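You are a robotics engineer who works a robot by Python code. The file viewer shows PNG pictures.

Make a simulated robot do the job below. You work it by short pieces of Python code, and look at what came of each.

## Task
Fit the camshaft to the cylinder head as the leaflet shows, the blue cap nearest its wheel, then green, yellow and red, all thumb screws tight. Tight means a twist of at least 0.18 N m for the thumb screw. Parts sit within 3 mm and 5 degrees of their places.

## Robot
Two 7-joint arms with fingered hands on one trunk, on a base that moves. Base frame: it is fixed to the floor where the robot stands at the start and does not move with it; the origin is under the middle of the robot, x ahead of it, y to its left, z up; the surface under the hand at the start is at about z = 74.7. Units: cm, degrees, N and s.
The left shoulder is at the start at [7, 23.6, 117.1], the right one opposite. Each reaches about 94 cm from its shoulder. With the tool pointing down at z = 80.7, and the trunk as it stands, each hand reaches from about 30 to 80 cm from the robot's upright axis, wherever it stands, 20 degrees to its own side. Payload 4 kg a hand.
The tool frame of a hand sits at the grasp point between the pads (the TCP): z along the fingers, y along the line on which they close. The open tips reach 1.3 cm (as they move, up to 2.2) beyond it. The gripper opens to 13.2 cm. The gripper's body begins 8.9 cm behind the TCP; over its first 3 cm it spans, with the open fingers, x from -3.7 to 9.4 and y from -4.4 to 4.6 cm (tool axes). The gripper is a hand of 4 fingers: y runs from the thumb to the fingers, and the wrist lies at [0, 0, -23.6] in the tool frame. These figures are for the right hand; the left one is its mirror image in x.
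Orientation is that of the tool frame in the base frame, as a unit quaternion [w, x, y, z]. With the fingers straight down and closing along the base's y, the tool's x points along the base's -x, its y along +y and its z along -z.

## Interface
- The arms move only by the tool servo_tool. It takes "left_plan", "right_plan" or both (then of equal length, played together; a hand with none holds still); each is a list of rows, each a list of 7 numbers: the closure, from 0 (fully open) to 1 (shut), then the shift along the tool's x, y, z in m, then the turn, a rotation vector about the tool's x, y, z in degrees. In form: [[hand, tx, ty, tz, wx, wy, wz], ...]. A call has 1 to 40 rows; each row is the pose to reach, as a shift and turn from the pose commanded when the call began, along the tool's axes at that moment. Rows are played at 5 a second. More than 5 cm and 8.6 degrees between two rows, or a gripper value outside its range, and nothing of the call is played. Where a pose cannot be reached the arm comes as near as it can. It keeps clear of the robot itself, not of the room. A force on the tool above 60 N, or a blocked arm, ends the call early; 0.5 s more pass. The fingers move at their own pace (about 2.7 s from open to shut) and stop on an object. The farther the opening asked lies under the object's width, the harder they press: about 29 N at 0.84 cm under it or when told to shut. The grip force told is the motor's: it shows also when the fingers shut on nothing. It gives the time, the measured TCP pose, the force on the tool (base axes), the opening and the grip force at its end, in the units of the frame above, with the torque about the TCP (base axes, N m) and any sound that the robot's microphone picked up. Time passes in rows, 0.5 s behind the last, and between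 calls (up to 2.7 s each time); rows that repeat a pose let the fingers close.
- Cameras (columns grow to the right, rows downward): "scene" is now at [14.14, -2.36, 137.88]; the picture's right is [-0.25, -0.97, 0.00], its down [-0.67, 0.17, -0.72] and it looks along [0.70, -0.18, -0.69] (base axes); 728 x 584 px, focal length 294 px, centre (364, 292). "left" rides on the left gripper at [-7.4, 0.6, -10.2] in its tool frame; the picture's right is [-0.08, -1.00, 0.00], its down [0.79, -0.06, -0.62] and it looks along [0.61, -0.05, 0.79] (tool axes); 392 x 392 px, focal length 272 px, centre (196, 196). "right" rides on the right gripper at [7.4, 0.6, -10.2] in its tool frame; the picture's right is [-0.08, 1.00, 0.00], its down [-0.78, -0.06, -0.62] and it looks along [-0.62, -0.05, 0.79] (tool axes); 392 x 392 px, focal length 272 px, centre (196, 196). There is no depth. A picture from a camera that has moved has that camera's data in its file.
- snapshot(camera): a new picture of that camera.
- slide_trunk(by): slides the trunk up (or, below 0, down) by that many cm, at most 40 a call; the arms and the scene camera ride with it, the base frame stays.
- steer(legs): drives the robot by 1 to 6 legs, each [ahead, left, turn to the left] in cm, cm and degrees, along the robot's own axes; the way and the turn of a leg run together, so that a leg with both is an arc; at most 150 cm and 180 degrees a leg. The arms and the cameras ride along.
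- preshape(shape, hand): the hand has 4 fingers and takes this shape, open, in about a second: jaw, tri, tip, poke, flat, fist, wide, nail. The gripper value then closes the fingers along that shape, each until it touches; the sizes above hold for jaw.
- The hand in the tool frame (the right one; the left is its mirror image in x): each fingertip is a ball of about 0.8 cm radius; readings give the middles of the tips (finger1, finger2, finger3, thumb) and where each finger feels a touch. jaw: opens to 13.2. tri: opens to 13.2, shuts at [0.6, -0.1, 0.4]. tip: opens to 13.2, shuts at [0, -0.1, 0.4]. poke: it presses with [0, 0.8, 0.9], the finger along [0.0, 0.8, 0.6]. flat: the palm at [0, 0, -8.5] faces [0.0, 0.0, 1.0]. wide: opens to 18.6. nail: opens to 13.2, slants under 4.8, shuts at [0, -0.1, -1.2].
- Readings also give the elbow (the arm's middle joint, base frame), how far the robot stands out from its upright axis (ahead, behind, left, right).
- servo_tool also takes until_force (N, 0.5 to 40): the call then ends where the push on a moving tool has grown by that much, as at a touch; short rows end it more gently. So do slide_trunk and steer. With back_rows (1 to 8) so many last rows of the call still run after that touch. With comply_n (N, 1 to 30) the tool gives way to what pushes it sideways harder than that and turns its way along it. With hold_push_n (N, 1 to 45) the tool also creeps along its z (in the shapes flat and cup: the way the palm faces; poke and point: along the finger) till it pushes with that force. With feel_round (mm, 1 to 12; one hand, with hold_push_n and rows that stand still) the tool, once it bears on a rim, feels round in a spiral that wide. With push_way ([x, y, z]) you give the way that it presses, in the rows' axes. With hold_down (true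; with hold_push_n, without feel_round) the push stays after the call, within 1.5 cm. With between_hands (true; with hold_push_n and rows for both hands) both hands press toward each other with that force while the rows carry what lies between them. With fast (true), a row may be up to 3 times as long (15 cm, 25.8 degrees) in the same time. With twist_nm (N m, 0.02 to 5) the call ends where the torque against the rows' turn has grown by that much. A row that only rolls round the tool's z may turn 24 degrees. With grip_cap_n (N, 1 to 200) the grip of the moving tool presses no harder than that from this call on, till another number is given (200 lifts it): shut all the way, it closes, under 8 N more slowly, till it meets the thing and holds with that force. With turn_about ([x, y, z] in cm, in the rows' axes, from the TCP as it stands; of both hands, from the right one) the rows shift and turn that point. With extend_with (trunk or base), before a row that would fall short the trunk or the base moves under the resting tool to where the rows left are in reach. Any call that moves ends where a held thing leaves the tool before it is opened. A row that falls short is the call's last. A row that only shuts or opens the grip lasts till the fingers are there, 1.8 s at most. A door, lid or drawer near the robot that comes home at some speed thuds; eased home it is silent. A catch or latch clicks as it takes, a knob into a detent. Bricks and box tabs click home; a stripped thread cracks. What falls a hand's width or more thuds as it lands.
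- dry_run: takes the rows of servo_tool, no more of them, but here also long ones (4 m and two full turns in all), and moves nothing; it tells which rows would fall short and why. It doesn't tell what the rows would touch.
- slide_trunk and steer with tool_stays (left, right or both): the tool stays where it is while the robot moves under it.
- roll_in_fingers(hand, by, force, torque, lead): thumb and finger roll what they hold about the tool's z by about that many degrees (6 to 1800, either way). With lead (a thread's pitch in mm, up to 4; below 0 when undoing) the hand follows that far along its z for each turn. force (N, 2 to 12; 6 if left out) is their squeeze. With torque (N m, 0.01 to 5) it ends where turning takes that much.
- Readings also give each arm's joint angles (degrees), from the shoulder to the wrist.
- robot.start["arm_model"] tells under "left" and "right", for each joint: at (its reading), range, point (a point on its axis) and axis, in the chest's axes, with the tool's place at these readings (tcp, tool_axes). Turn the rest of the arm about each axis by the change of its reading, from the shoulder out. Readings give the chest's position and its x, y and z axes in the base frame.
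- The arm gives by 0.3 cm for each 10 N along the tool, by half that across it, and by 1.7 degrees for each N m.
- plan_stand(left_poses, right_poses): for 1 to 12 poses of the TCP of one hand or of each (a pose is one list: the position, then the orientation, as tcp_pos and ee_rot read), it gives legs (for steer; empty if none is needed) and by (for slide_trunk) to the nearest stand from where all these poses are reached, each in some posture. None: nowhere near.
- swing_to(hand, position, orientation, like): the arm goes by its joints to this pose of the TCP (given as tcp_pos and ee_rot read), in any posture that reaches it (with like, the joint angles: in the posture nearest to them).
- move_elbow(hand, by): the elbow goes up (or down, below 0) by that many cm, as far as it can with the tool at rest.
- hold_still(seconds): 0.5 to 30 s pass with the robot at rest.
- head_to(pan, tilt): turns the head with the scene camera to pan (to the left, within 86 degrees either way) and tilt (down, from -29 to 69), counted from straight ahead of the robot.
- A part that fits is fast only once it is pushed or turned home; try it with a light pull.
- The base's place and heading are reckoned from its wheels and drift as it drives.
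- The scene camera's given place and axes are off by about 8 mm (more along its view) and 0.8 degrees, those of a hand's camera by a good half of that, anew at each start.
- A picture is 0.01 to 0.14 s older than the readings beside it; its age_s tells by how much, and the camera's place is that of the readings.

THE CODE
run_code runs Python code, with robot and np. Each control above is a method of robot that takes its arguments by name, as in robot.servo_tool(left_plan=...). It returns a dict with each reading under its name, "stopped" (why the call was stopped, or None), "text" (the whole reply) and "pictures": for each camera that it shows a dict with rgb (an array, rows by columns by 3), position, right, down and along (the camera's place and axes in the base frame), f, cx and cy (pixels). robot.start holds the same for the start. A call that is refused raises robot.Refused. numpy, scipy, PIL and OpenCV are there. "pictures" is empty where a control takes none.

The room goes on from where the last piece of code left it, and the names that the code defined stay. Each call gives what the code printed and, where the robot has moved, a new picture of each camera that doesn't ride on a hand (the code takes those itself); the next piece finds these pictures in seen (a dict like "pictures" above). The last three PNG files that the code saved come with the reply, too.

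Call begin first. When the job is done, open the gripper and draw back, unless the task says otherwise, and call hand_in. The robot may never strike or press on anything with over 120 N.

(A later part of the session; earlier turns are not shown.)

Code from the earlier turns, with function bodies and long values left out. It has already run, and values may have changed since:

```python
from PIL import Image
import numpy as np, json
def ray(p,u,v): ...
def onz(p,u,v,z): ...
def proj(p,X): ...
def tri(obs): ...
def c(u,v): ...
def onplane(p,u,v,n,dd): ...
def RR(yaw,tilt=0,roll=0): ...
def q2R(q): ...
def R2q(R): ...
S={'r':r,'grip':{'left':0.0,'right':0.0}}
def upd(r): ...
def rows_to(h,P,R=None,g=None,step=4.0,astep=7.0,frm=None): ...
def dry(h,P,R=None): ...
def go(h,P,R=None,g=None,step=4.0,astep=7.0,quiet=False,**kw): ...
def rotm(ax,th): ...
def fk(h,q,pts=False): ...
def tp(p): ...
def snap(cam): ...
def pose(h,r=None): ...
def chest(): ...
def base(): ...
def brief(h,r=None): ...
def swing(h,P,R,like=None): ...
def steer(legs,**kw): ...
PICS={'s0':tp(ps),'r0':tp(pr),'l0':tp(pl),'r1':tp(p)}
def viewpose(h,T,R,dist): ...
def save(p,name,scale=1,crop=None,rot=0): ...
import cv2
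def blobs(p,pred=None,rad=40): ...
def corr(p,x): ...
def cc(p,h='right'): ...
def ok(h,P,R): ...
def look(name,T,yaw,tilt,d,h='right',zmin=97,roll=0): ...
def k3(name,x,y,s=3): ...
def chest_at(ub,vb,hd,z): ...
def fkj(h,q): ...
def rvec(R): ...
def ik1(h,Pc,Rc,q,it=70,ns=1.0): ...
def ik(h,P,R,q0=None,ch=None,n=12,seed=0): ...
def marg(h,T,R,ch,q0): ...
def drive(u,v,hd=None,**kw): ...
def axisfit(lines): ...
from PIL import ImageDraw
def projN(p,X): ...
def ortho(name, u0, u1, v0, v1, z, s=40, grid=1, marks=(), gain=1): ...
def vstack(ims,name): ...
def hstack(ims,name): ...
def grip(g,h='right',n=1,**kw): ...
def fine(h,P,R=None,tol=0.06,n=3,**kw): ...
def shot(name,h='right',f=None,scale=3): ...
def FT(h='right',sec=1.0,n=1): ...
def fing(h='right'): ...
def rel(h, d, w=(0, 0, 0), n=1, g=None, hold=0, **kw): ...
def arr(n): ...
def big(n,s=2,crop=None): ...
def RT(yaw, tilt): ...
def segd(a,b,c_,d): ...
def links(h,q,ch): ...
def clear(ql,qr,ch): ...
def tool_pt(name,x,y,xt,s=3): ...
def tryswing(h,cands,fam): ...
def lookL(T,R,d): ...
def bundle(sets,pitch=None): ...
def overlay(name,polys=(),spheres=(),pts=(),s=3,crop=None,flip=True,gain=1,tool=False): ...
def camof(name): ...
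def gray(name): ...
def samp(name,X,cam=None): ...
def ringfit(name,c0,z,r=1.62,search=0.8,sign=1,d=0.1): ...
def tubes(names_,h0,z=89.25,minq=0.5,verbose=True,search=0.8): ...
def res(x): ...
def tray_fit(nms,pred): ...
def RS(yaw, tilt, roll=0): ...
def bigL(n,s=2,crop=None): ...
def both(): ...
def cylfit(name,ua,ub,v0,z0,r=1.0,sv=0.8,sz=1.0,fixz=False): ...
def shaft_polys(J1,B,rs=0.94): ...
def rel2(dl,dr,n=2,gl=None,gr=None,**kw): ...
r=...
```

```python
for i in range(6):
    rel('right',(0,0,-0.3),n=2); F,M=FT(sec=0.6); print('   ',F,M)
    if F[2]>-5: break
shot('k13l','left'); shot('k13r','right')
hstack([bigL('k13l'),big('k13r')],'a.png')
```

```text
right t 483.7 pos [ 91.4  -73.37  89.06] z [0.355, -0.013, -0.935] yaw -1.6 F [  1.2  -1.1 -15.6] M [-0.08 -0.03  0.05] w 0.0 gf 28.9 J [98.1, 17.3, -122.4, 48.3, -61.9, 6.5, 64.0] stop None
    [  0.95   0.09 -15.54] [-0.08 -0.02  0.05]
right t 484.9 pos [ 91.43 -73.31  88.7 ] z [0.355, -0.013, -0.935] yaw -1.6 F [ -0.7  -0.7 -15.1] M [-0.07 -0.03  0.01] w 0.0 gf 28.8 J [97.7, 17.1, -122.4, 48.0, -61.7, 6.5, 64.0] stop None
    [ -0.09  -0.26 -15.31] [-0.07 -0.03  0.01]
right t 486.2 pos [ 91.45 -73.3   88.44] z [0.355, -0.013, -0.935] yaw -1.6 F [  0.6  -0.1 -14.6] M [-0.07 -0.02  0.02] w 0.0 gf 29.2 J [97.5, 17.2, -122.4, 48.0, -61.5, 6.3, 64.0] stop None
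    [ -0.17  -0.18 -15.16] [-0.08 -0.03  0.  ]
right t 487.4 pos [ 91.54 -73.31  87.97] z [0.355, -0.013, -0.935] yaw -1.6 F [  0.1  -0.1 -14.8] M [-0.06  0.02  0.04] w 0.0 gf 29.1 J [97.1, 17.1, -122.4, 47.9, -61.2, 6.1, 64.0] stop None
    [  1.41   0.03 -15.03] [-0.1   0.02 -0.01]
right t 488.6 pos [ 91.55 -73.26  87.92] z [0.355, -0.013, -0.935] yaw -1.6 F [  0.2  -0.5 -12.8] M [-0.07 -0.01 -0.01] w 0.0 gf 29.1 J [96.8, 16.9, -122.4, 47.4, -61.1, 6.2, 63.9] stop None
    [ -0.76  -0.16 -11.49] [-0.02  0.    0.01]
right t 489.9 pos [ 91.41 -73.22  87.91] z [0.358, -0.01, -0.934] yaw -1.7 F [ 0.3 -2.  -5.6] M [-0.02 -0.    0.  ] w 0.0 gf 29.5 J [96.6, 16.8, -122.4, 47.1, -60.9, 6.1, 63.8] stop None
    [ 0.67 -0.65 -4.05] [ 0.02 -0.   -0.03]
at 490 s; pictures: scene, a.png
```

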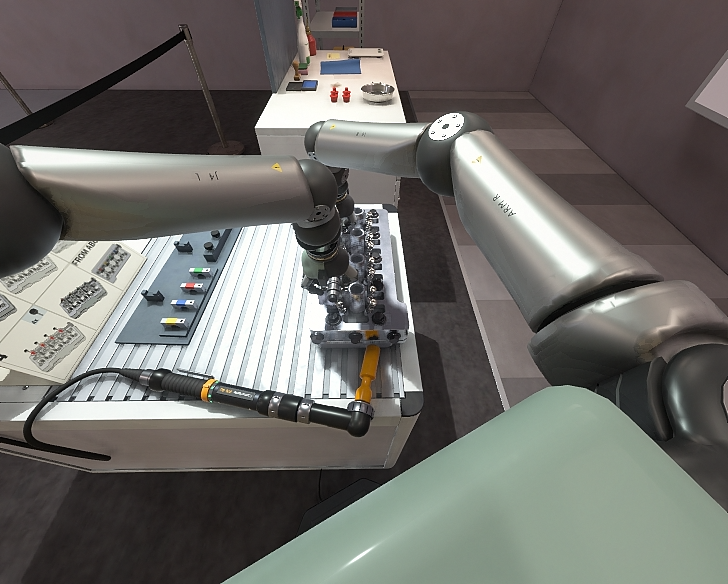

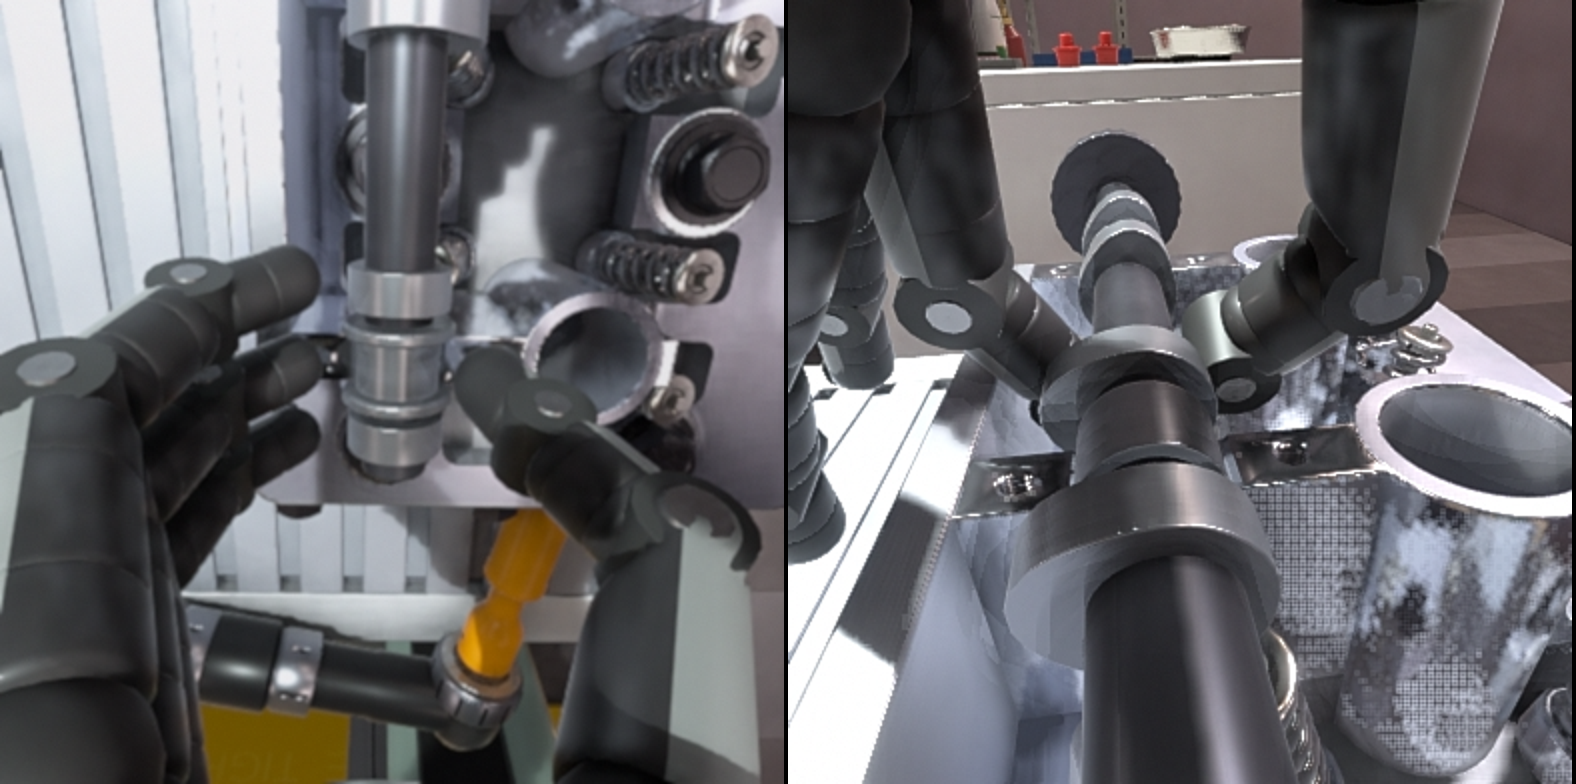

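```python
for g,dz in ((0.96,0.0),(0.92,0.3),(0.88,0.4),(0.84,0.5),(0.80,0.5),(0.76,0.5)):
    rel('right',(0,0,dz),n=2,g=g,hold=1); print('  ',FT(sec=0.5))
rel('right',(0,0,3),n=3,until_force=5)
r=upd(robot.slide_trunk(by=6)); both()
shot('k14l','left'); shot('k14r','right')
hstack([bigL('k14l'),big('k14r')],'a.png')
```

```text
right t 493.0 pos [ 91.42 -73.55  88.02] z [0.358, -0.01, -0.934] yaw -1.7 F [-0.5 -6.5 -2.7] M [0.13 0.01 0.07] w 0.63 gf 0.0 J [96.7, 17.4, -122.1, 47.6, -61.0, 5.9, 63.8] stop None
   (array([-0.6 , -6.92, -1.83]), array([ 0.09, -0.03,  0.05]))
right t 494.6 pos [ 91.47 -73.89  87.99] z [0.356, -0.008, -0.934] yaw -1.8 F [ -2.6 -10.1   0.1] M [ 0.19 -0.03  0.13] w 1.14 gf 0.1 J [96.7, 17.6, -122.1, 47.6, -60.9, 5.9, 63.5] stop None
   (array([ -2.63, -10.51,   0.69]), array([0.2 , 0.  , 0.17]))
right t 495.9 pos [ 91.49 -73.97  88.28] z [0.356, -0.014, -0.935] yaw -2.0 F [ -1.3 -11.7  -2.9] M [ 0.08 -0.01  0.08] w 1.68 gf 0.1 J [97.0, 17.6, -122.1, 47.6, -61.4, 6.0, 63.5] stop None
   (array([ -1.07, -11.89,  -2.6 ]), array([0.08, 0.01, 0.1 ]))
right t 497.4 pos [ 91.52 -74.03  88.44] z [0.353, -0.018, -0.935] yaw -2.0 F [ -0.4 -13.5  -6.2] M [ 0.09 -0.01  0.05] w 2.17 gf 0.1 J [97.3, 17.5, -122.1, 47.5, -61.9, 6.1, 63.4] stop None
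   (array([ -0.32, -13.8 ,  -6.85]), array([0.06, 0.  , 0.03]))
right t 498.9 pos [ 91.39 -73.4   89.68] z [0.36, -0.009, -0.933] yaw -1.8 F [-1.5 -6.4  5.4] M [ 0.17 -0.01  0.05] w 3.42 gf 0.0 J [98.1, 17.4, -121.6, 47.6, -62.3, 6.3, 63.4] stop None
   (array([-1.32, -5.53,  5.78]), array([0.19, 0.01, 0.05]))
right t 500.5 pos [ 91.51 -73.51  89.96] z [0.36, -0.011, -0.933] yaw -1.9 F [ 0.9 -2.2  1.7] M [ 0.02 -0.03 -0.03] w 3.3 gf 0.1 J [98.5, 17.5, -121.5, 48.0, -62.7, 6.3, 63.4] stop None
   (array([ 0.77, -2.53,  2.19]), array([ 0.03, -0.01, -0.02]))
right t 503.2 pos [ 91.49 -73.3   92.51] z [0.358, -0.012, -0.934] yaw -1.9 F [-1.1 -0.3  0.1] M [ 0.03  0.02 -0.02] w 3.34 gf 0.0 J [100.7, 17.4, -120.8, 47.8, -65.2, 7.5, 62.3] stop None
   left [ 66.78 -72.74  97.48] F [-0.19 -0.33 -0.03] M [-0.   -0.01  0.02] w 3.35 gf 0.0 touch None
   right [ 91.6  -73.34  98.72] F [-0.07 -0.18 -0.15] M [ 0.   -0.02 -0.01] w 3.34 gf 0.1 touch None
at 505 s; pictures: scene, a.png
```

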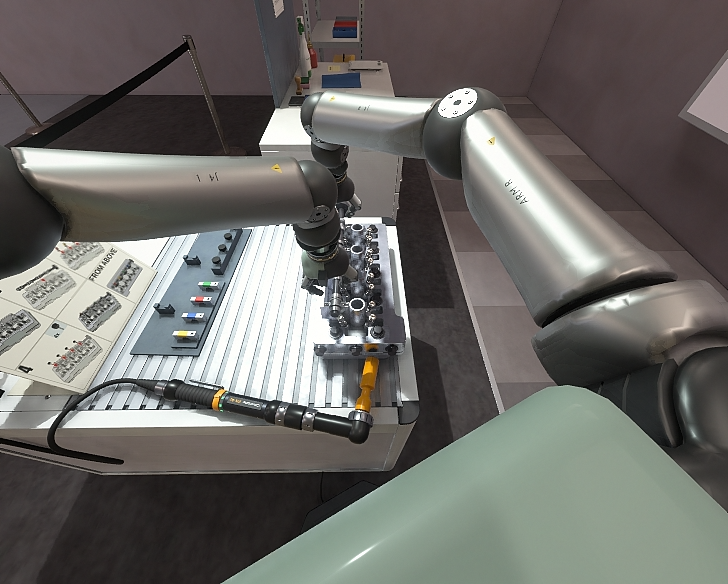

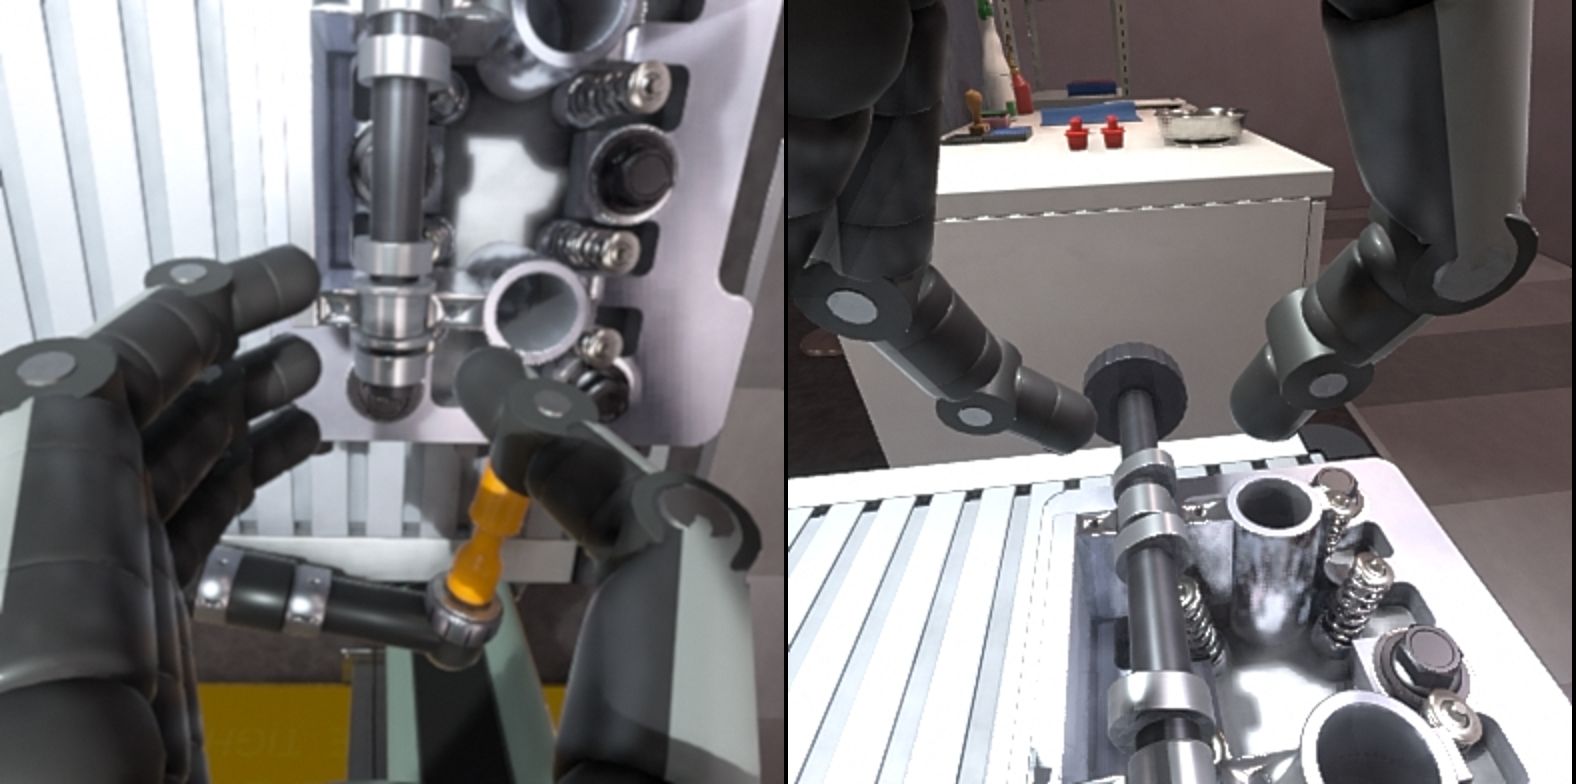

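```python
go('left',(50,-60,108),RT(0,15),step=3)
upd(robot.slide_trunk(by=-4,tool_stays='right'))
upd(robot.preshape(shape='jaw',hand='right')); grip(0.0)
def orthoU(name,u,vc,zc,half=3.2,s=70,gain=1.4):
    cam=camof(name); n=int(2*half*s); a_=(np.arange(n)+.5)/s-half
    Vg,Zg=np.meshgrid(vc-a_,zc-a_); X=np.stack([np.full_like(Vg,u),Vg,Zg],-1); a,b=projN(cam,X)
    im=cv2.remap(np.asarray(PICS[name]['rgb']).astype(np.uint8),(a-.5).astype(np.float32),(b-.5).astype(np.float32),cv2.INTER_CUBIC)
    im=Image.fromarray((255*(im/255.)**(1/gain)).astype(np.uint8)); d=ImageDraw.Draw(im); c_=n/2
    for r_ in (0.94,1.42,2.0): d.ellipse([c_-r_*s,c_-r_*s,c_+r_*s,c_+r_*s],outline=(0,255,0))
    for t in range(0,360,10):
        e=np.array([np.sin(np.radians(t)),-np.cos(np.radians(t))]); d.line([tuple(c_+e*2.1*s),tuple(c_+e*(2.5 if t%90==0 else 2.25)*s)],fill=(255,0,0))
    d.text((5,5),name,fill=(255,255,0)); return im
go('right',(88,-72.8,94.5),RT(0,15),step=3); upd(robot.hold_still(seconds=.5)); shot('n1')
go('right',(78,-72.8,94.0),RT(0,15),step=3); upd(robot.hold_still(seconds=.5)); shot('n2')
hstack([big('n1'),big('n2')],'a.png')
# initial state: J3 centre 88.95 (old calibration), J4 near lobe near face = +10.22-2.65
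vstack([hstack([orthoU('g0',88.95-2.65,-20.55,79.45),orthoU('g0',88.95+1.5,-20.65,79.45),orthoU('g0',88.95+7.57,-20.8,79.45)],None),
        hstack([orthoU('n2',87.2-2.65,-72.78,89.4),orthoU('n1',87.2+1.5,-72.75,89.4),orthoU('n1',87.2+7.57,-72.7,89.4)],None)],'b.png')
```

```text
left t 508.1 pos [ 50.11 -60.17 107.98] z [0.263, -0.001, -0.965] yaw -0.1 F [-0.3 -0.7  0.2] M [0.02 0.   0.  ] w 3.35 gf 0.0 J [123.5, 20.3, -107.3, 121.0, -64.9, 9.2, -105.1] stop None
right t 511.6 pos [ 88.06 -73.07  94.49] z [0.263, -0.004, -0.965] yaw 0.1 F [0.3 0.  0. ] M [ 0.04  0.03 -0.01] w 13.1 gf 0.0 J [101.7, 18.6, -119.7, 51.7, -68.3, 11.0, 62.1] stop None
right t 513.4 pos [ 77.99 -72.48  93.92] z [0.254, -0.001, -0.967] yaw 0.1 F [-0.1 -1.   0. ] M [-0.01  0.05 -0.04] w 13.1 gf 0.0 J [104.3, 27.5, -113.8, 81.6, -72.3, 0.2, 80.3] stop None
at 514 s; pictures: scene, a.png, b.png
```

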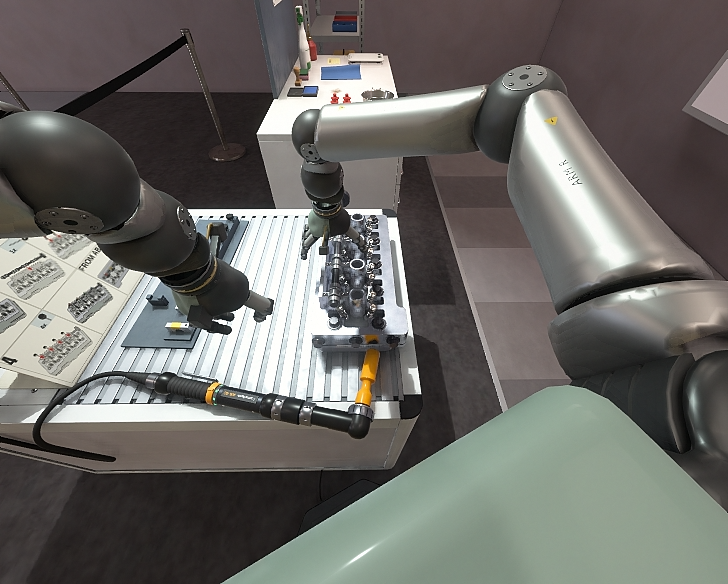

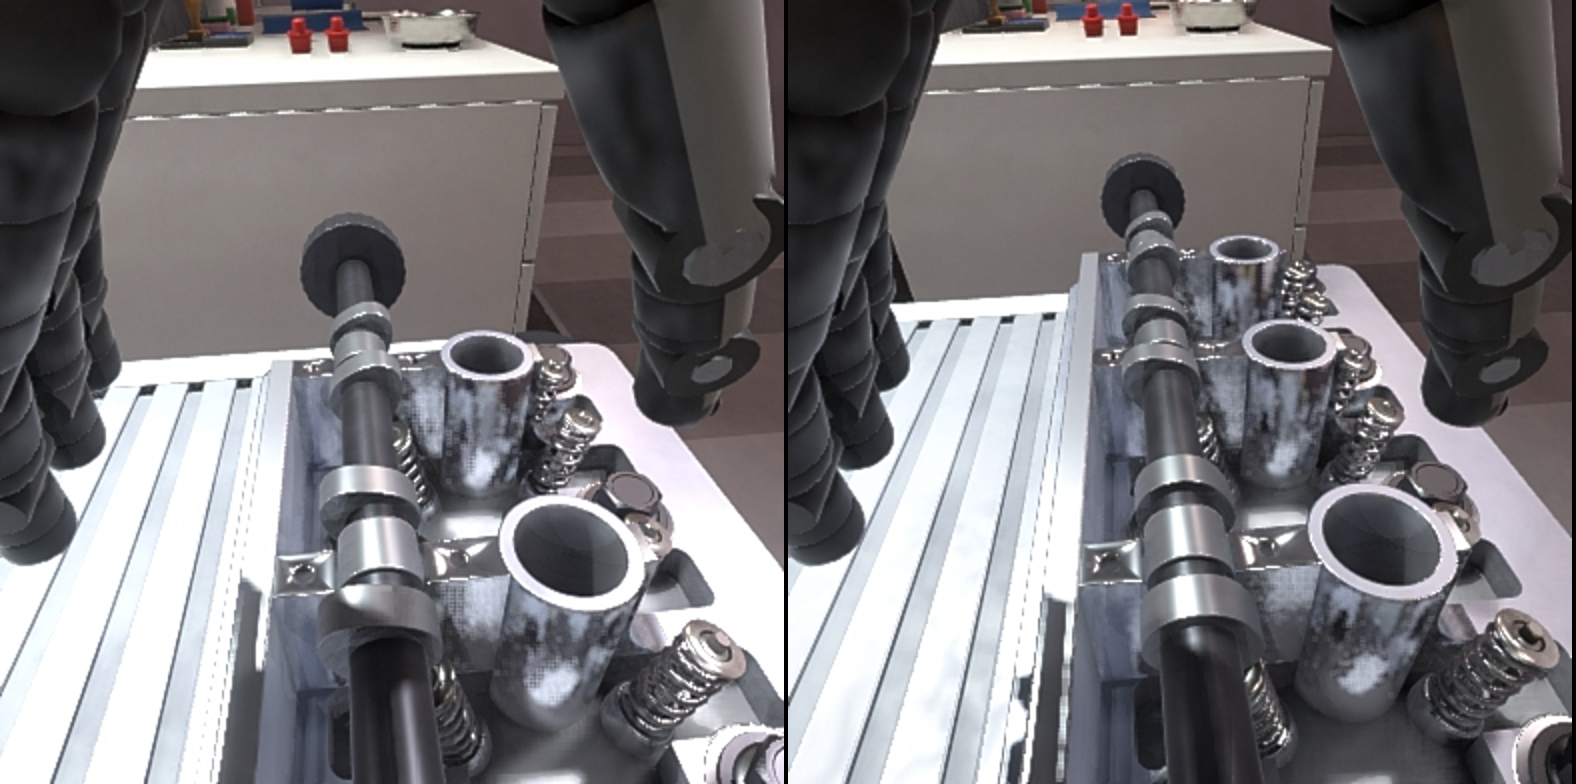

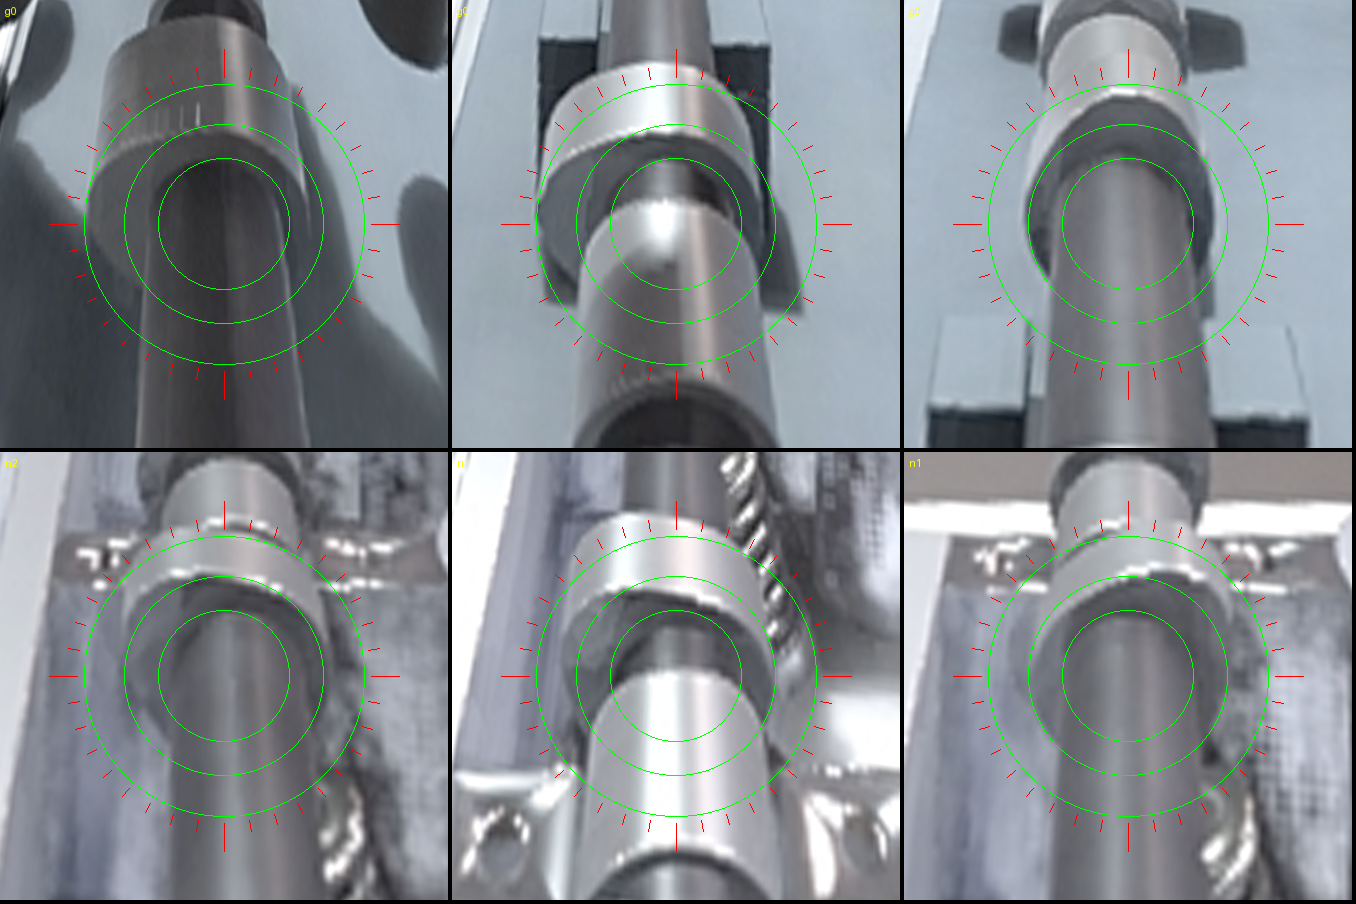

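```python
go('right',(82,-70,96),RT(0,8),step=3)
upd(robot.preshape(shape='tip',hand='right')); r=grip(0.55,n=2); fing()
Rr_=RT(0,8); th=np.array(S['r']['right_fingertips'][3])
def tipto(X): return np.array(X)-Rr_@th
fine('right',tipto((82.1,-73.2,92.2)),Rr_,n=2)
rel('right',(0,0,-1.5),n=10,until_force=3.5); print(FT(sec=.5)); fing()
shot('n3',f='a.png',scale=2)
```

```text
right t 514.8 pos [ 82.11 -69.88  96.13] z [0.137, 0.003, -0.991] yaw -0.0 F [-0.5  0.  -0.3] M [-0.01  0.    0.  ] w 13.1 gf 0.1 J [103.1, 16.9, -115.3, 55.4, -75.6, 15.1, 65.9] stop None
{'right_gripper_width': 5.88, 'right_grasp_force': 0.1, 'right_fingertips': [[2.32, 9.9, -0.86], [0.0, 3.7, 0.6], [-2.3, 10.12, -0.98], [-0.04, -3.84, 0.27]]}
right t 519.8 pos [ 81.9  -69.39  92.47] z [0.137, 0.001, -0.991] yaw -0.3 F [ 0.5 -0.4 -0.3] M [-0.03  0.02  0.  ] w 5.83 gf 0.1 J [99.4, 16.1, -115.4, 54.0, -72.9, 13.3, 66.3] stop None
right t 522.6 pos [ 81.76 -69.5   91.18] z [0.137, -0.001, -0.991] yaw -0.3 F [ 1.  -0.8  1. ] M [-0.06 -0.02  0.04] w 5.9 gf 0.1 J [98.3, 16.3, -115.3, 54.2, -72.2, 12.4, 66.5] stop stopped in row 10 (right hand): the force on the tool changed by as much as was asked; the commanded pose now lies on the row's line, as far along as the tool got
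(array([ 0.2 , -0.3 ,  2.05]), array([-0.08, -0.01,  0.03]))
{'right_gripper_width': 5.87, 'right_grasp_force': 0.1, 'right_fingertips': [[2.32, 9.9, -0.86], [0.0, 3.7, 0.6], [-2.3, 10.12, -0.98], [-0.02, -3.93, 0.41]], 'right_touch': [None, None, None, [0.05, -3.59, 1.07]]}
at 523 s; pictures: scene, a.png
```

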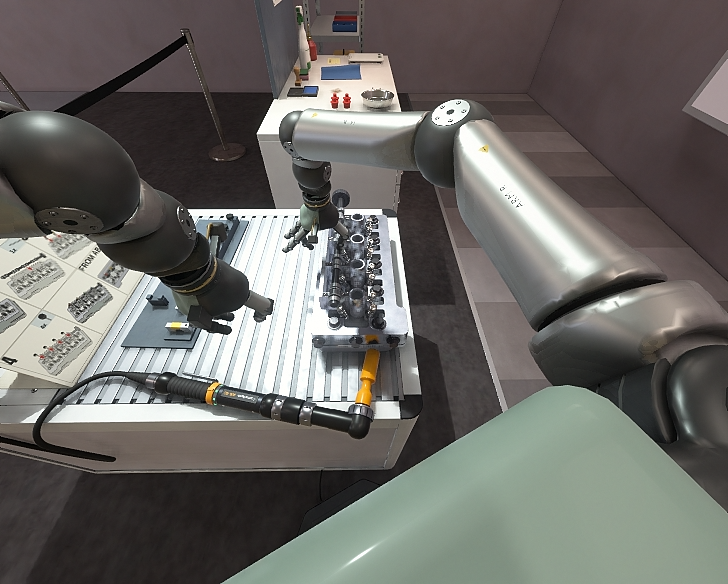

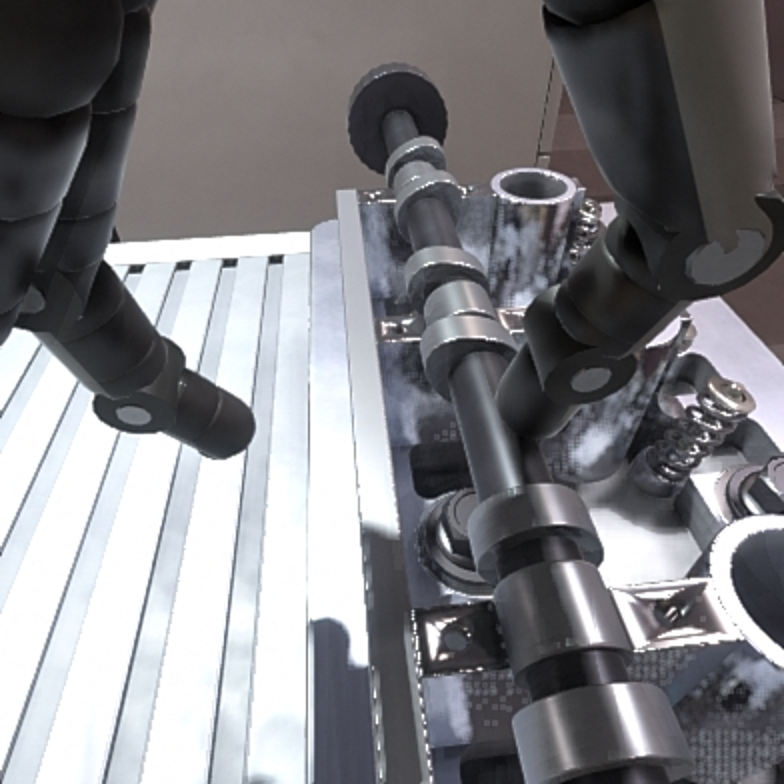

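```python
rel('right',(0,0,-0.15),n=2); print(FT(sec=.5))
rel('right',(0,0.35,0.05),n=3); print(FT(sec=.5))
rel('right',(0,0.3,0.0),n=3); print(FT(sec=.5)); fing()
shot('n4')
hstack([big('n3'),big('n4')],'a.png')
vstack([hstack([orthoU(n,87.2-2.65,-72.78,89.4),orthoU(n,87.2+1.5,-72.75,89.4),orthoU(n,87.2+7.57,-72.7,89.4)],None) for n in ('n3','n4')],'b.png')
```

```text
right t 523.7 pos [ 81.79 -69.47  91.14] z [0.138, -0.003, -0.99] yaw -0.2 F [-0.6 -1.4  5. ] M [-0.2   0.03 -0.04] w 5.92 gf 0.0 J [98.2, 16.0, -115.5, 53.6, -72.2, 12.5, 66.3] stop None
(array([ 0.21, -1.37,  4.2 ]), array([-0.19, -0.  , -0.01]))
right t 525.3 pos [ 81.9  -69.16  91.12] z [0.138, -0.005, -0.99] yaw -0.3 F [ 0.1 -2.6  5.3] M [-0.23 -0.    0.  ] w 6.05 gf 0.0 J [98.0, 15.0, -115.7, 52.3, -72.4, 13.0, 66.0] stop None
(array([-0.06, -2.73,  5.03]), array([-0.22,  0.01, -0.01]))
right t 526.6 pos [ 81.94 -69.1   91.19] z [0.138, -0.009, -0.99] yaw -0.3 F [ 1.  -3.9  4.8] M [-0.28  0.01  0.03] w 5.88 gf 0.1 J [98.0, 14.6, -115.8, 51.7, -72.5, 13.1, 65.9] stop None
(array([ 0.69, -4.26,  5.21]), array([-0.23, -0.01,  0.05]))
{'right_gripper_width': 5.88, 'right_grasp_force': 0.0, 'right_fingertips': [[2.32, 9.9, -0.86], [0.0, 3.7, 0.6], [-2.3, 10.12, -0.98], [-0.01, -3.98, 0.26]], 'right_touch': [None, None, None, [0.2, -3.99, 1.32]]}
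at 527 s; pictures: scene, a.png, b.png
```

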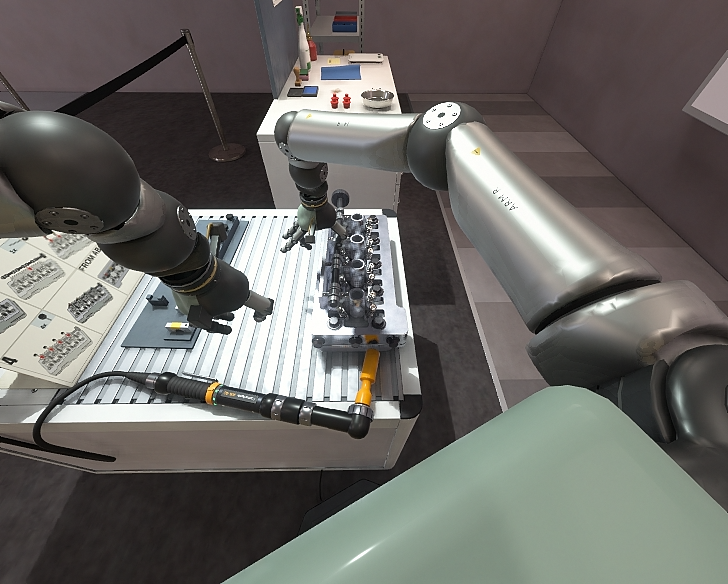

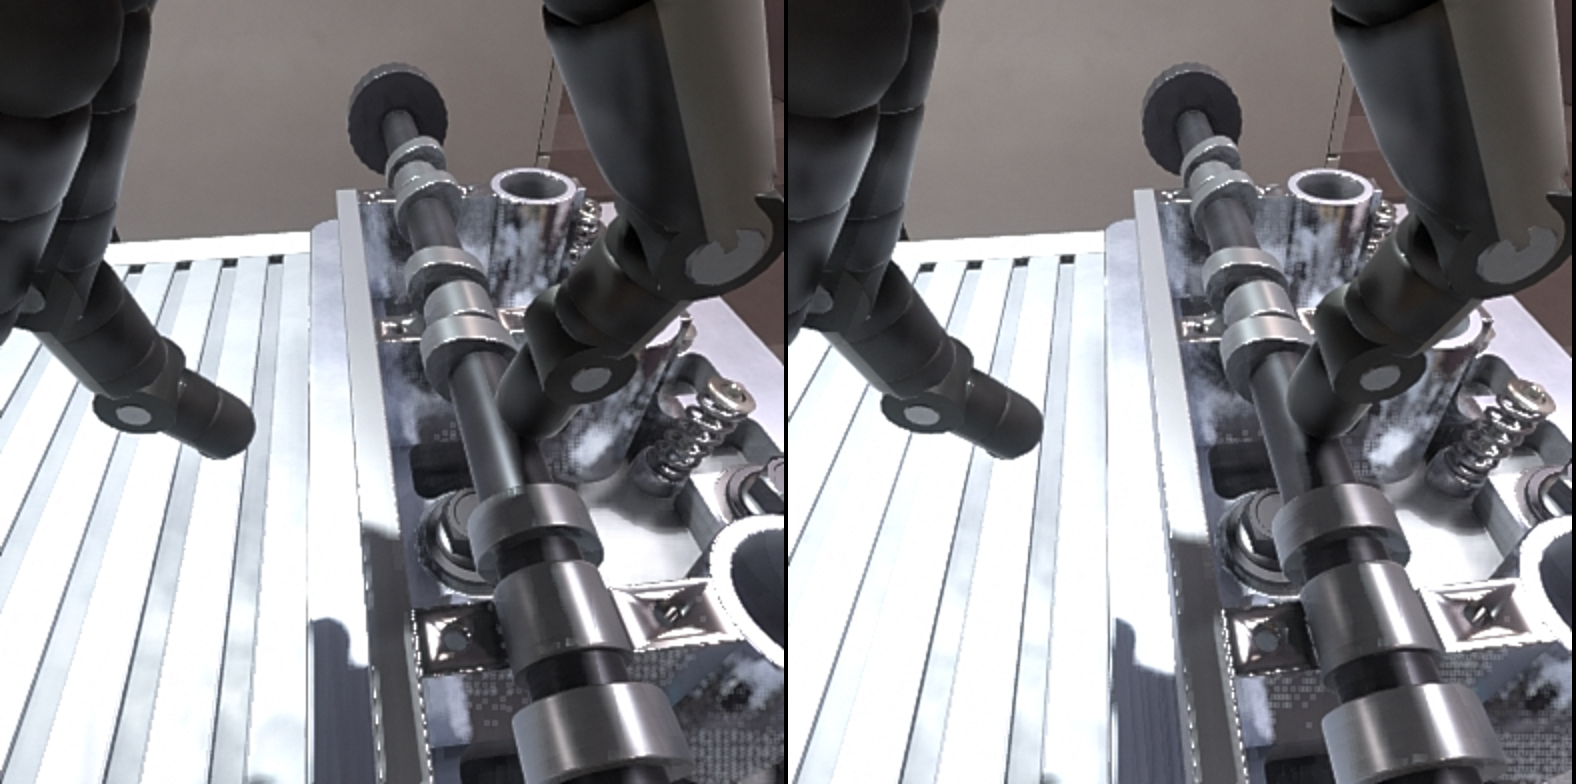

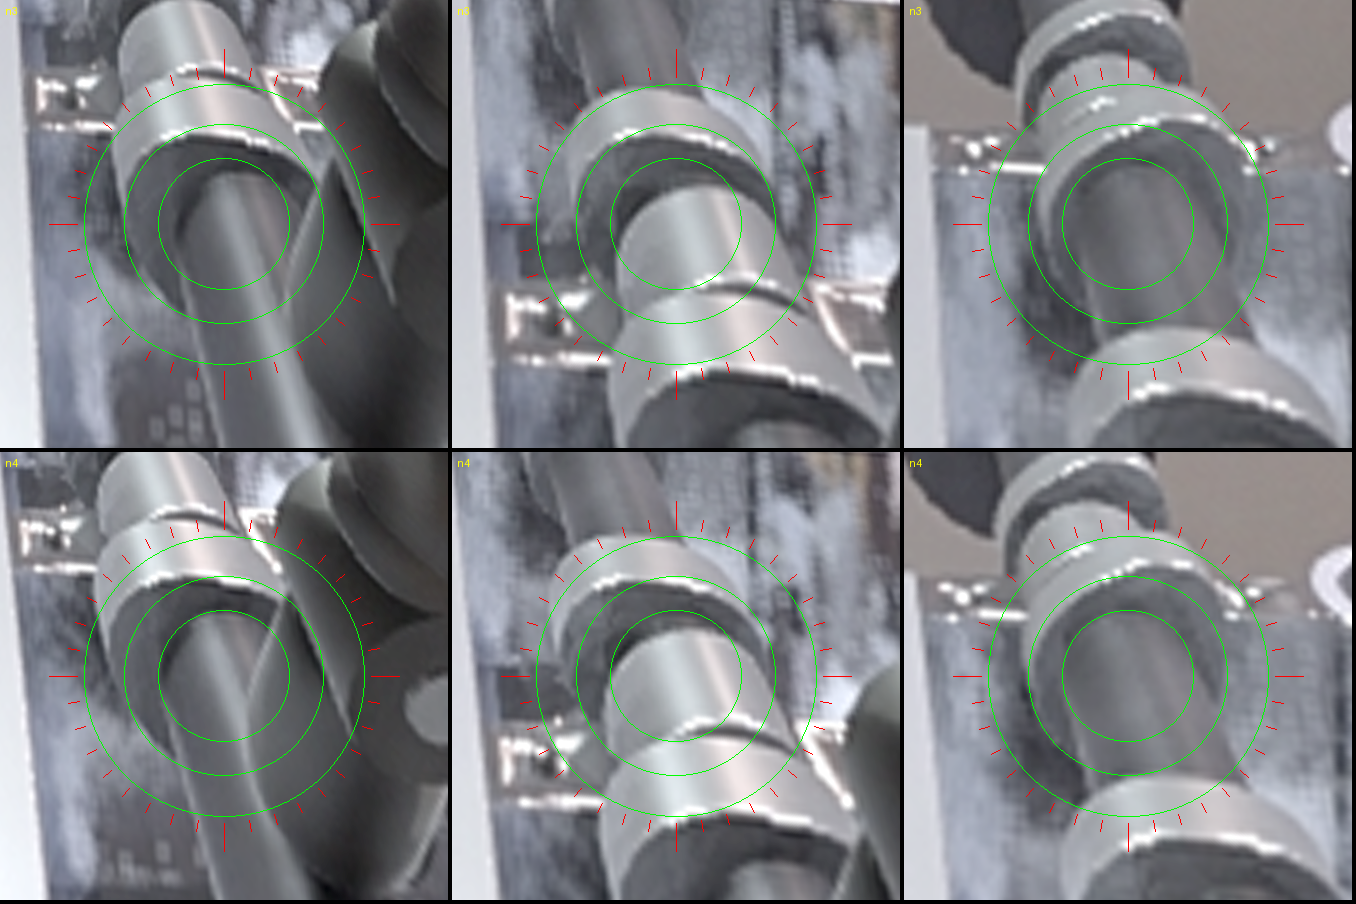

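```python
rel('right',(0,0.2,-0.15),n=3); print(FT(sec=.5))
rel('right',(0,0.3,-0.05),n=3); print(FT(sec=.5)); fing()
shot('n5')
vstack([hstack([orthoU(n,87.2-2.65,-72.78,89.4),orthoU(n,87.2+1.5,-72.75,89.4),orthoU(n,87.2+7.57,-72.7,89.4)],None) for n in ('n4','n5')],'b.png')
```

```text
right t 528.2 pos [ 81.9  -68.97  91.32] z [0.139, -0.012, -0.99] yaw -0.4 F [ 0.5 -5.9  7.8] M [-0.45 -0.01  0.02] w 5.98 gf 0.1 J [97.8, 13.9, -116.0, 50.8, -72.7, 13.3, 65.7] stop None
(array([ 0.31, -5.7 ,  9.27]), array([-0.41,  0.01,  0.01]))
right t 529.8 pos [ 81.91 -68.93  91.29] z [0.139, -0.018, -0.99] yaw -0.5 F [ 0.1 -9.9  9.8] M [-0.5   0.02  0.04] w 6.0 gf 0.0 J [97.7, 13.2, -116.3, 49.9, -72.9, 13.6, 65.5] stop None
(array([ 0.28, -9.37,  8.99]), array([-0.51,  0.01,  0.  ]))
{'right_gripper_width': 6.0, 'right_grasp_force': 0.2, 'right_fingertips': [[2.32, 9.9, -0.86], [0.0, 3.7, 0.6], [-2.31, 10.08, -1.07], [0.0, -4.1, 0.32]], 'right_touch': [None, None, None, [0.43, -4.32, 1.17]]}
at 530 s; pictures: scene, b.png
```

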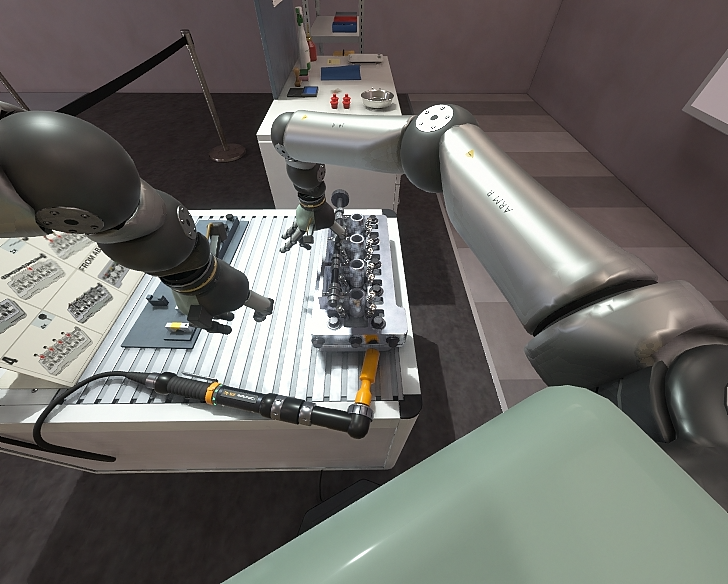

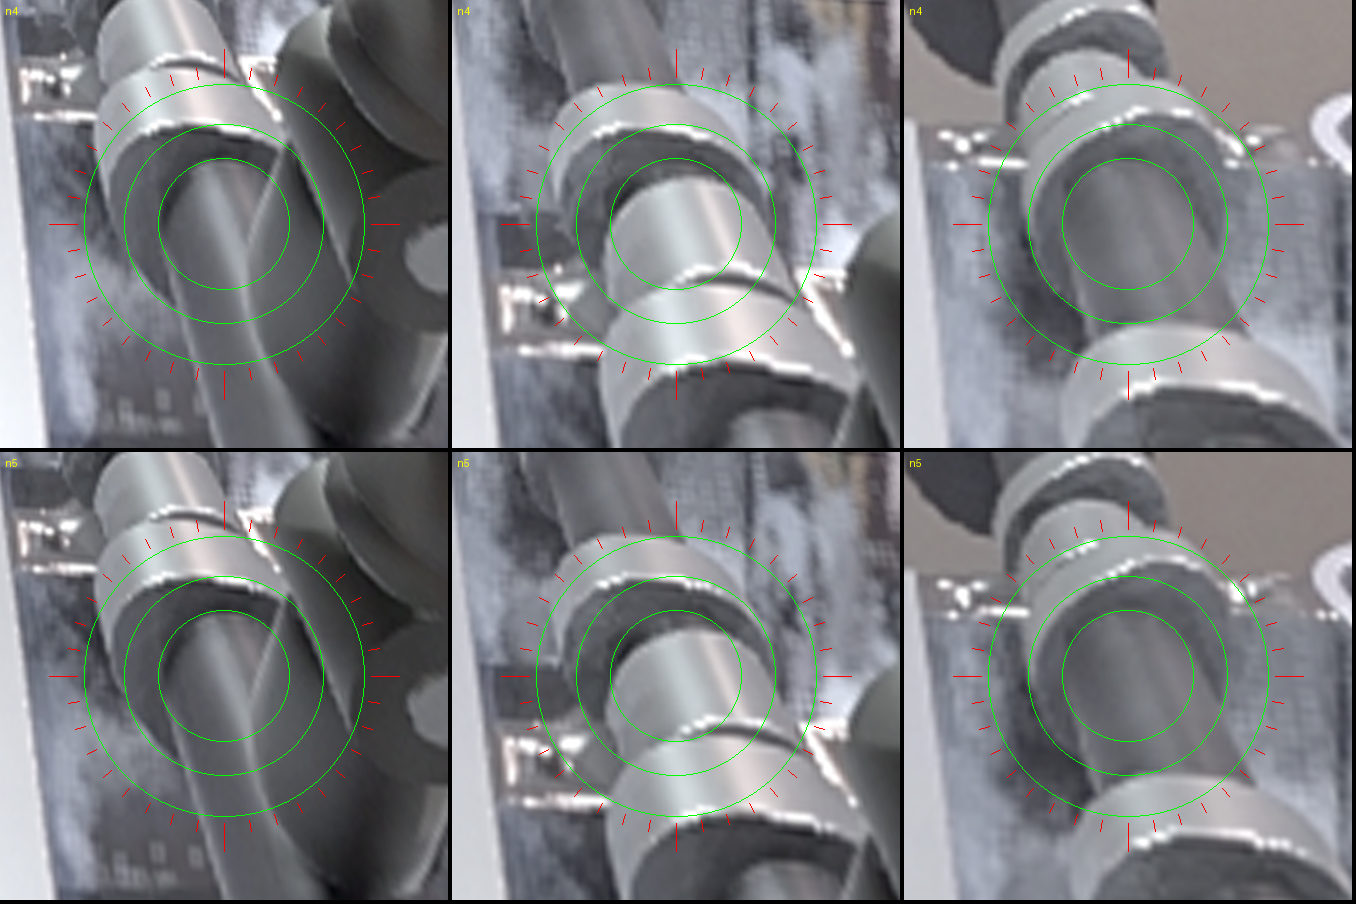

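```python
rel('right',(0,-0.5,0.5),n=3); rel('right',(0,0,3),n=3)
grip(0.72,n=2)
C=np.array([82.0,-72.82,89.42])
def pinchpose(roll,back=0):
    R=RS(0.4,6,roll); return C-R[:,2]*(0.42+back)+R[:,1]*0.05,R
P,R=pinchpose(36,5)
if ok('right',P,R):
    go('right',P+[0,0,1],R,step=2.5,astep=6); fine('right',P,R,n=1)
    upd(robot.hold_still(seconds=.5)); shot('n6',f='a.png',scale=2)
    P,R=pinchpose(36,0); fine('right',P,R,n=1,until_force=4); print(FT(sec=.5)); shot('n7',f='b.png',scale=2)
```

```text
right t 532.1 pos [ 81.84 -68.89  91.61] z [0.139, -0.001, -0.99] yaw -0.2 F [-0.4  1.6  4.4] M [-0.16  0.03 -0.03] w 5.72 gf 0.0 J [98.3, 15.2, -115.2, 52.6, -72.6, 12.8, 66.0] stop None
right t 533.8 pos [ 81.88 -68.88  94.27] z [0.137, 0.001, -0.991] yaw -0.3 F [-0.3  0.4  1.7] M [-0.   -0.01  0.01] w 5.96 gf 0.1 J [100.6, 15.2, -114.4, 52.7, -75.0, 13.8, 65.4] stop None
right t 537.0 pos [ 81.54 -76.05  94.75] z [0.102, 0.583, -0.806] yaw 0.6 F [-0.2 -0.3  0.3] M [ 0.01 -0.02 -0.03] w 3.65 gf 0.1 J [93.8, 55.7, -101.7, 85.0, -47.1, 16.3, 63.2] stop None
right t 538.3 pos [ 81.43 -75.8   93.85] z [0.101, 0.583, -0.806] yaw 0.6 F [ 0.4 -1.4 -0.5] M [ 0.01 -0.01 -0.04] w 3.65 gf 0.1 J [92.7, 55.3, -101.7, 84.8, -46.3, 15.8, 63.0] stop None
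right t 541.4 pos [ 81.84 -73.15  89.75] z [0.1, 0.593, -0.799] yaw 0.6 F [-0.6  0.1  0.3] M [0.01 0.01 0.01] w 3.65 gf 0.0 J [87.6, 50.5, -101.5, 79.9, -42.0, 14.7, 62.5] stop None
(array([ 0.05, -0.12, -0.38]), array([-0.01,  0.  , -0.02]))
at 542 s; pictures: scene, a.png, b.png
```

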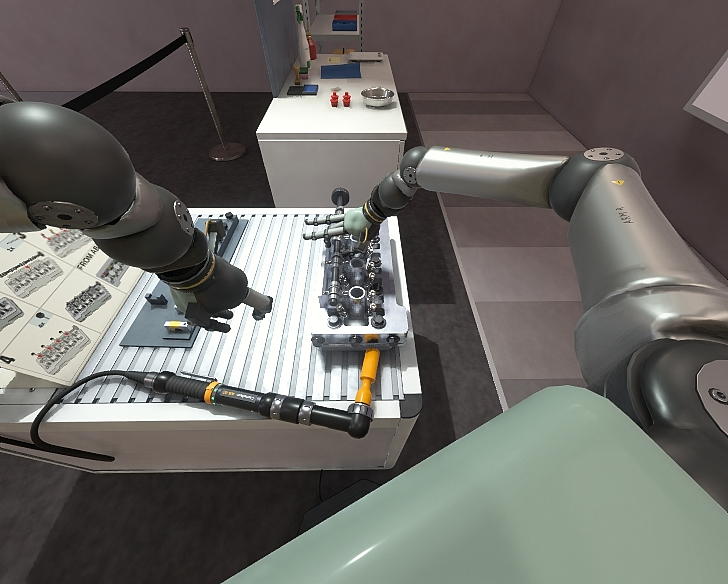

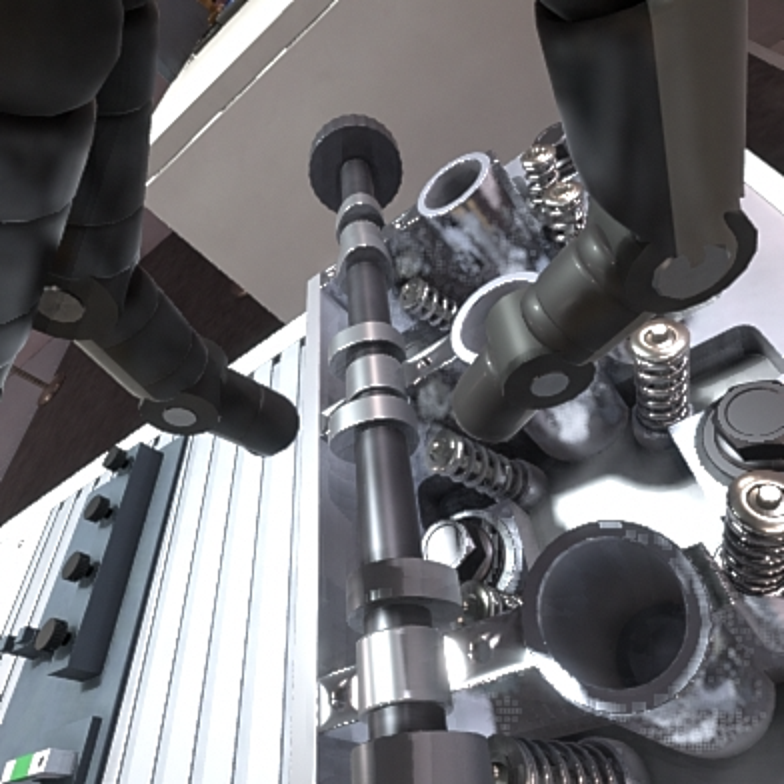

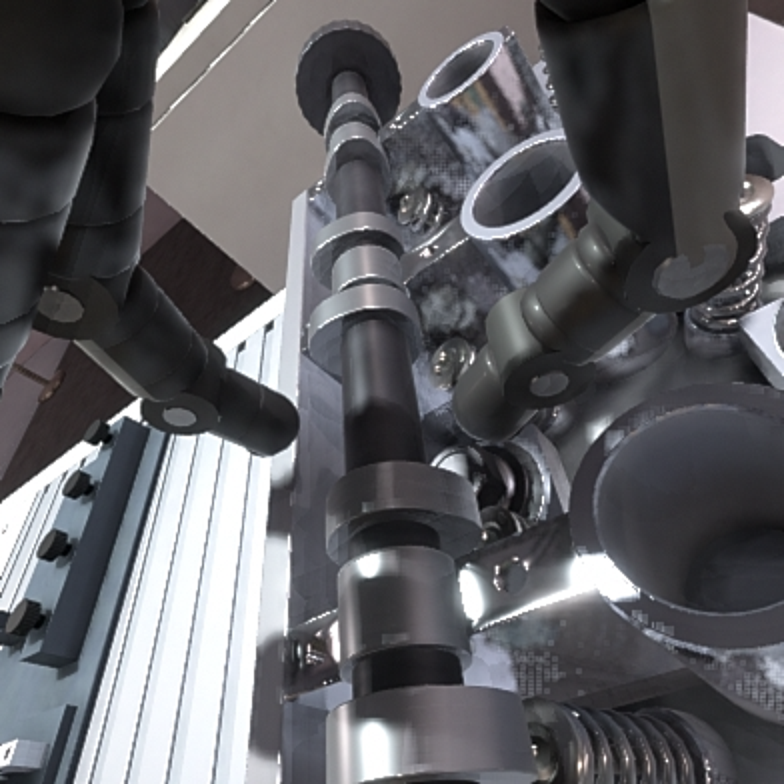

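```python
grip(1.0,n=3,grip_cap_n=20); fing(); print(FT(sec=.5))
def roll_about(deg,n,**kw):
    R=pose('right')[1]; w=R.T@np.array([np.cos(np.radians(.4)),np.sin(np.radians(.4)),0])*deg
    rows=[[float(S['grip']['right']),0,0,0]+list(map(float,w*i/n)) for i in range(1,n+1)]
    r=upd(robot.servo_tool(right_plan=rows,turn_about=[0,-0.08,0.42],**kw)); brief('right'); return r
roll_about(-18,8,until_force=15); print(FT(sec=.5)); fing(); shot('n8')
roll_about(-16,8,until_force=15); print(FT(sec=.5)); fing(); shot('n9')
hstack([big('n8'),big('n9')],'a.png')
vstack([hstack([orthoU(n,87.2-2.65,-72.78,89.4),orthoU(n,87.2+1.5,-72.75,89.4),orthoU(n,87.2+7.57,-72.7,89.4)],None) for n in ('n7','n9')],'b.png')
```

```text
{'right_gripper_width': 1.33, 'right_grasp_force': 19.9, 'right_fingertips': [[2.25, 9.0, -0.22], [-0.05, 1.35, 0.47], [-2.3, 8.92, -0.14], [-0.02, -1.68, 0.26]], 'right_touch': [None, [0.0, 0.87, 0.53], None, [0.0, -1.06, 0.34]]}
(array([ 0.49, -0.02,  0.13]), array([ 0.04, -0.02, -0.03]))
right t 546.4 pos [ 81.85 -72.83  89.93] z [0.098, 0.315, -0.944] yaw 0.6 F [-1.8  0.2  1.2] M [ 0.11 -0.01  0.02] w 1.31 gf 20.7 J [94.7, 38.0, -106.5, 72.1, -58.7, 11.1, 64.6] stop None
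(array([-2.  ,  0.64,  0.41]), array([0.1 , 0.  , 0.02]))
{'right_gripper_width': 1.31, 'right_grasp_force': 20.1, 'right_fingertips': [[2.32, 9.0, -0.09], [-0.02, 1.1, 0.39], [-2.32, 8.53, 0.1], [0.0, -1.8, 0.41]], 'right_touch': [None, [0.01, 0.68, 0.51], None, [0.03, -1.07, 0.41]]}
right t 548.8 pos [ 81.98 -72.69  89.9 ] z [0.102, 0.048, -0.994] yaw 0.5 F [1.2 1.6 0.5] M [ 0.1  -0.02  0.02] w 1.27 gf 20.3 J [97.5, 23.6, -113.4, 59.8, -70.2, 11.9, 64.4] stop None
(array([ 0.86,  1.91, -0.01]), array([ 0.12, -0.01,  0.03]))
{'right_gripper_width': 1.28, 'right_grasp_force': 19.8, 'right_fingertips': [[2.32, 9.0, -0.09], [-0.06, 1.12, 0.53], [-2.33, 8.67, -0.01], [0.0, -1.64, 0.33]], 'right_touch': [None, [0.02, 0.82, 0.46], None, [0.03, -1.07, 0.54]]}
at 549 s; pictures: scene, a.png, b.png
```

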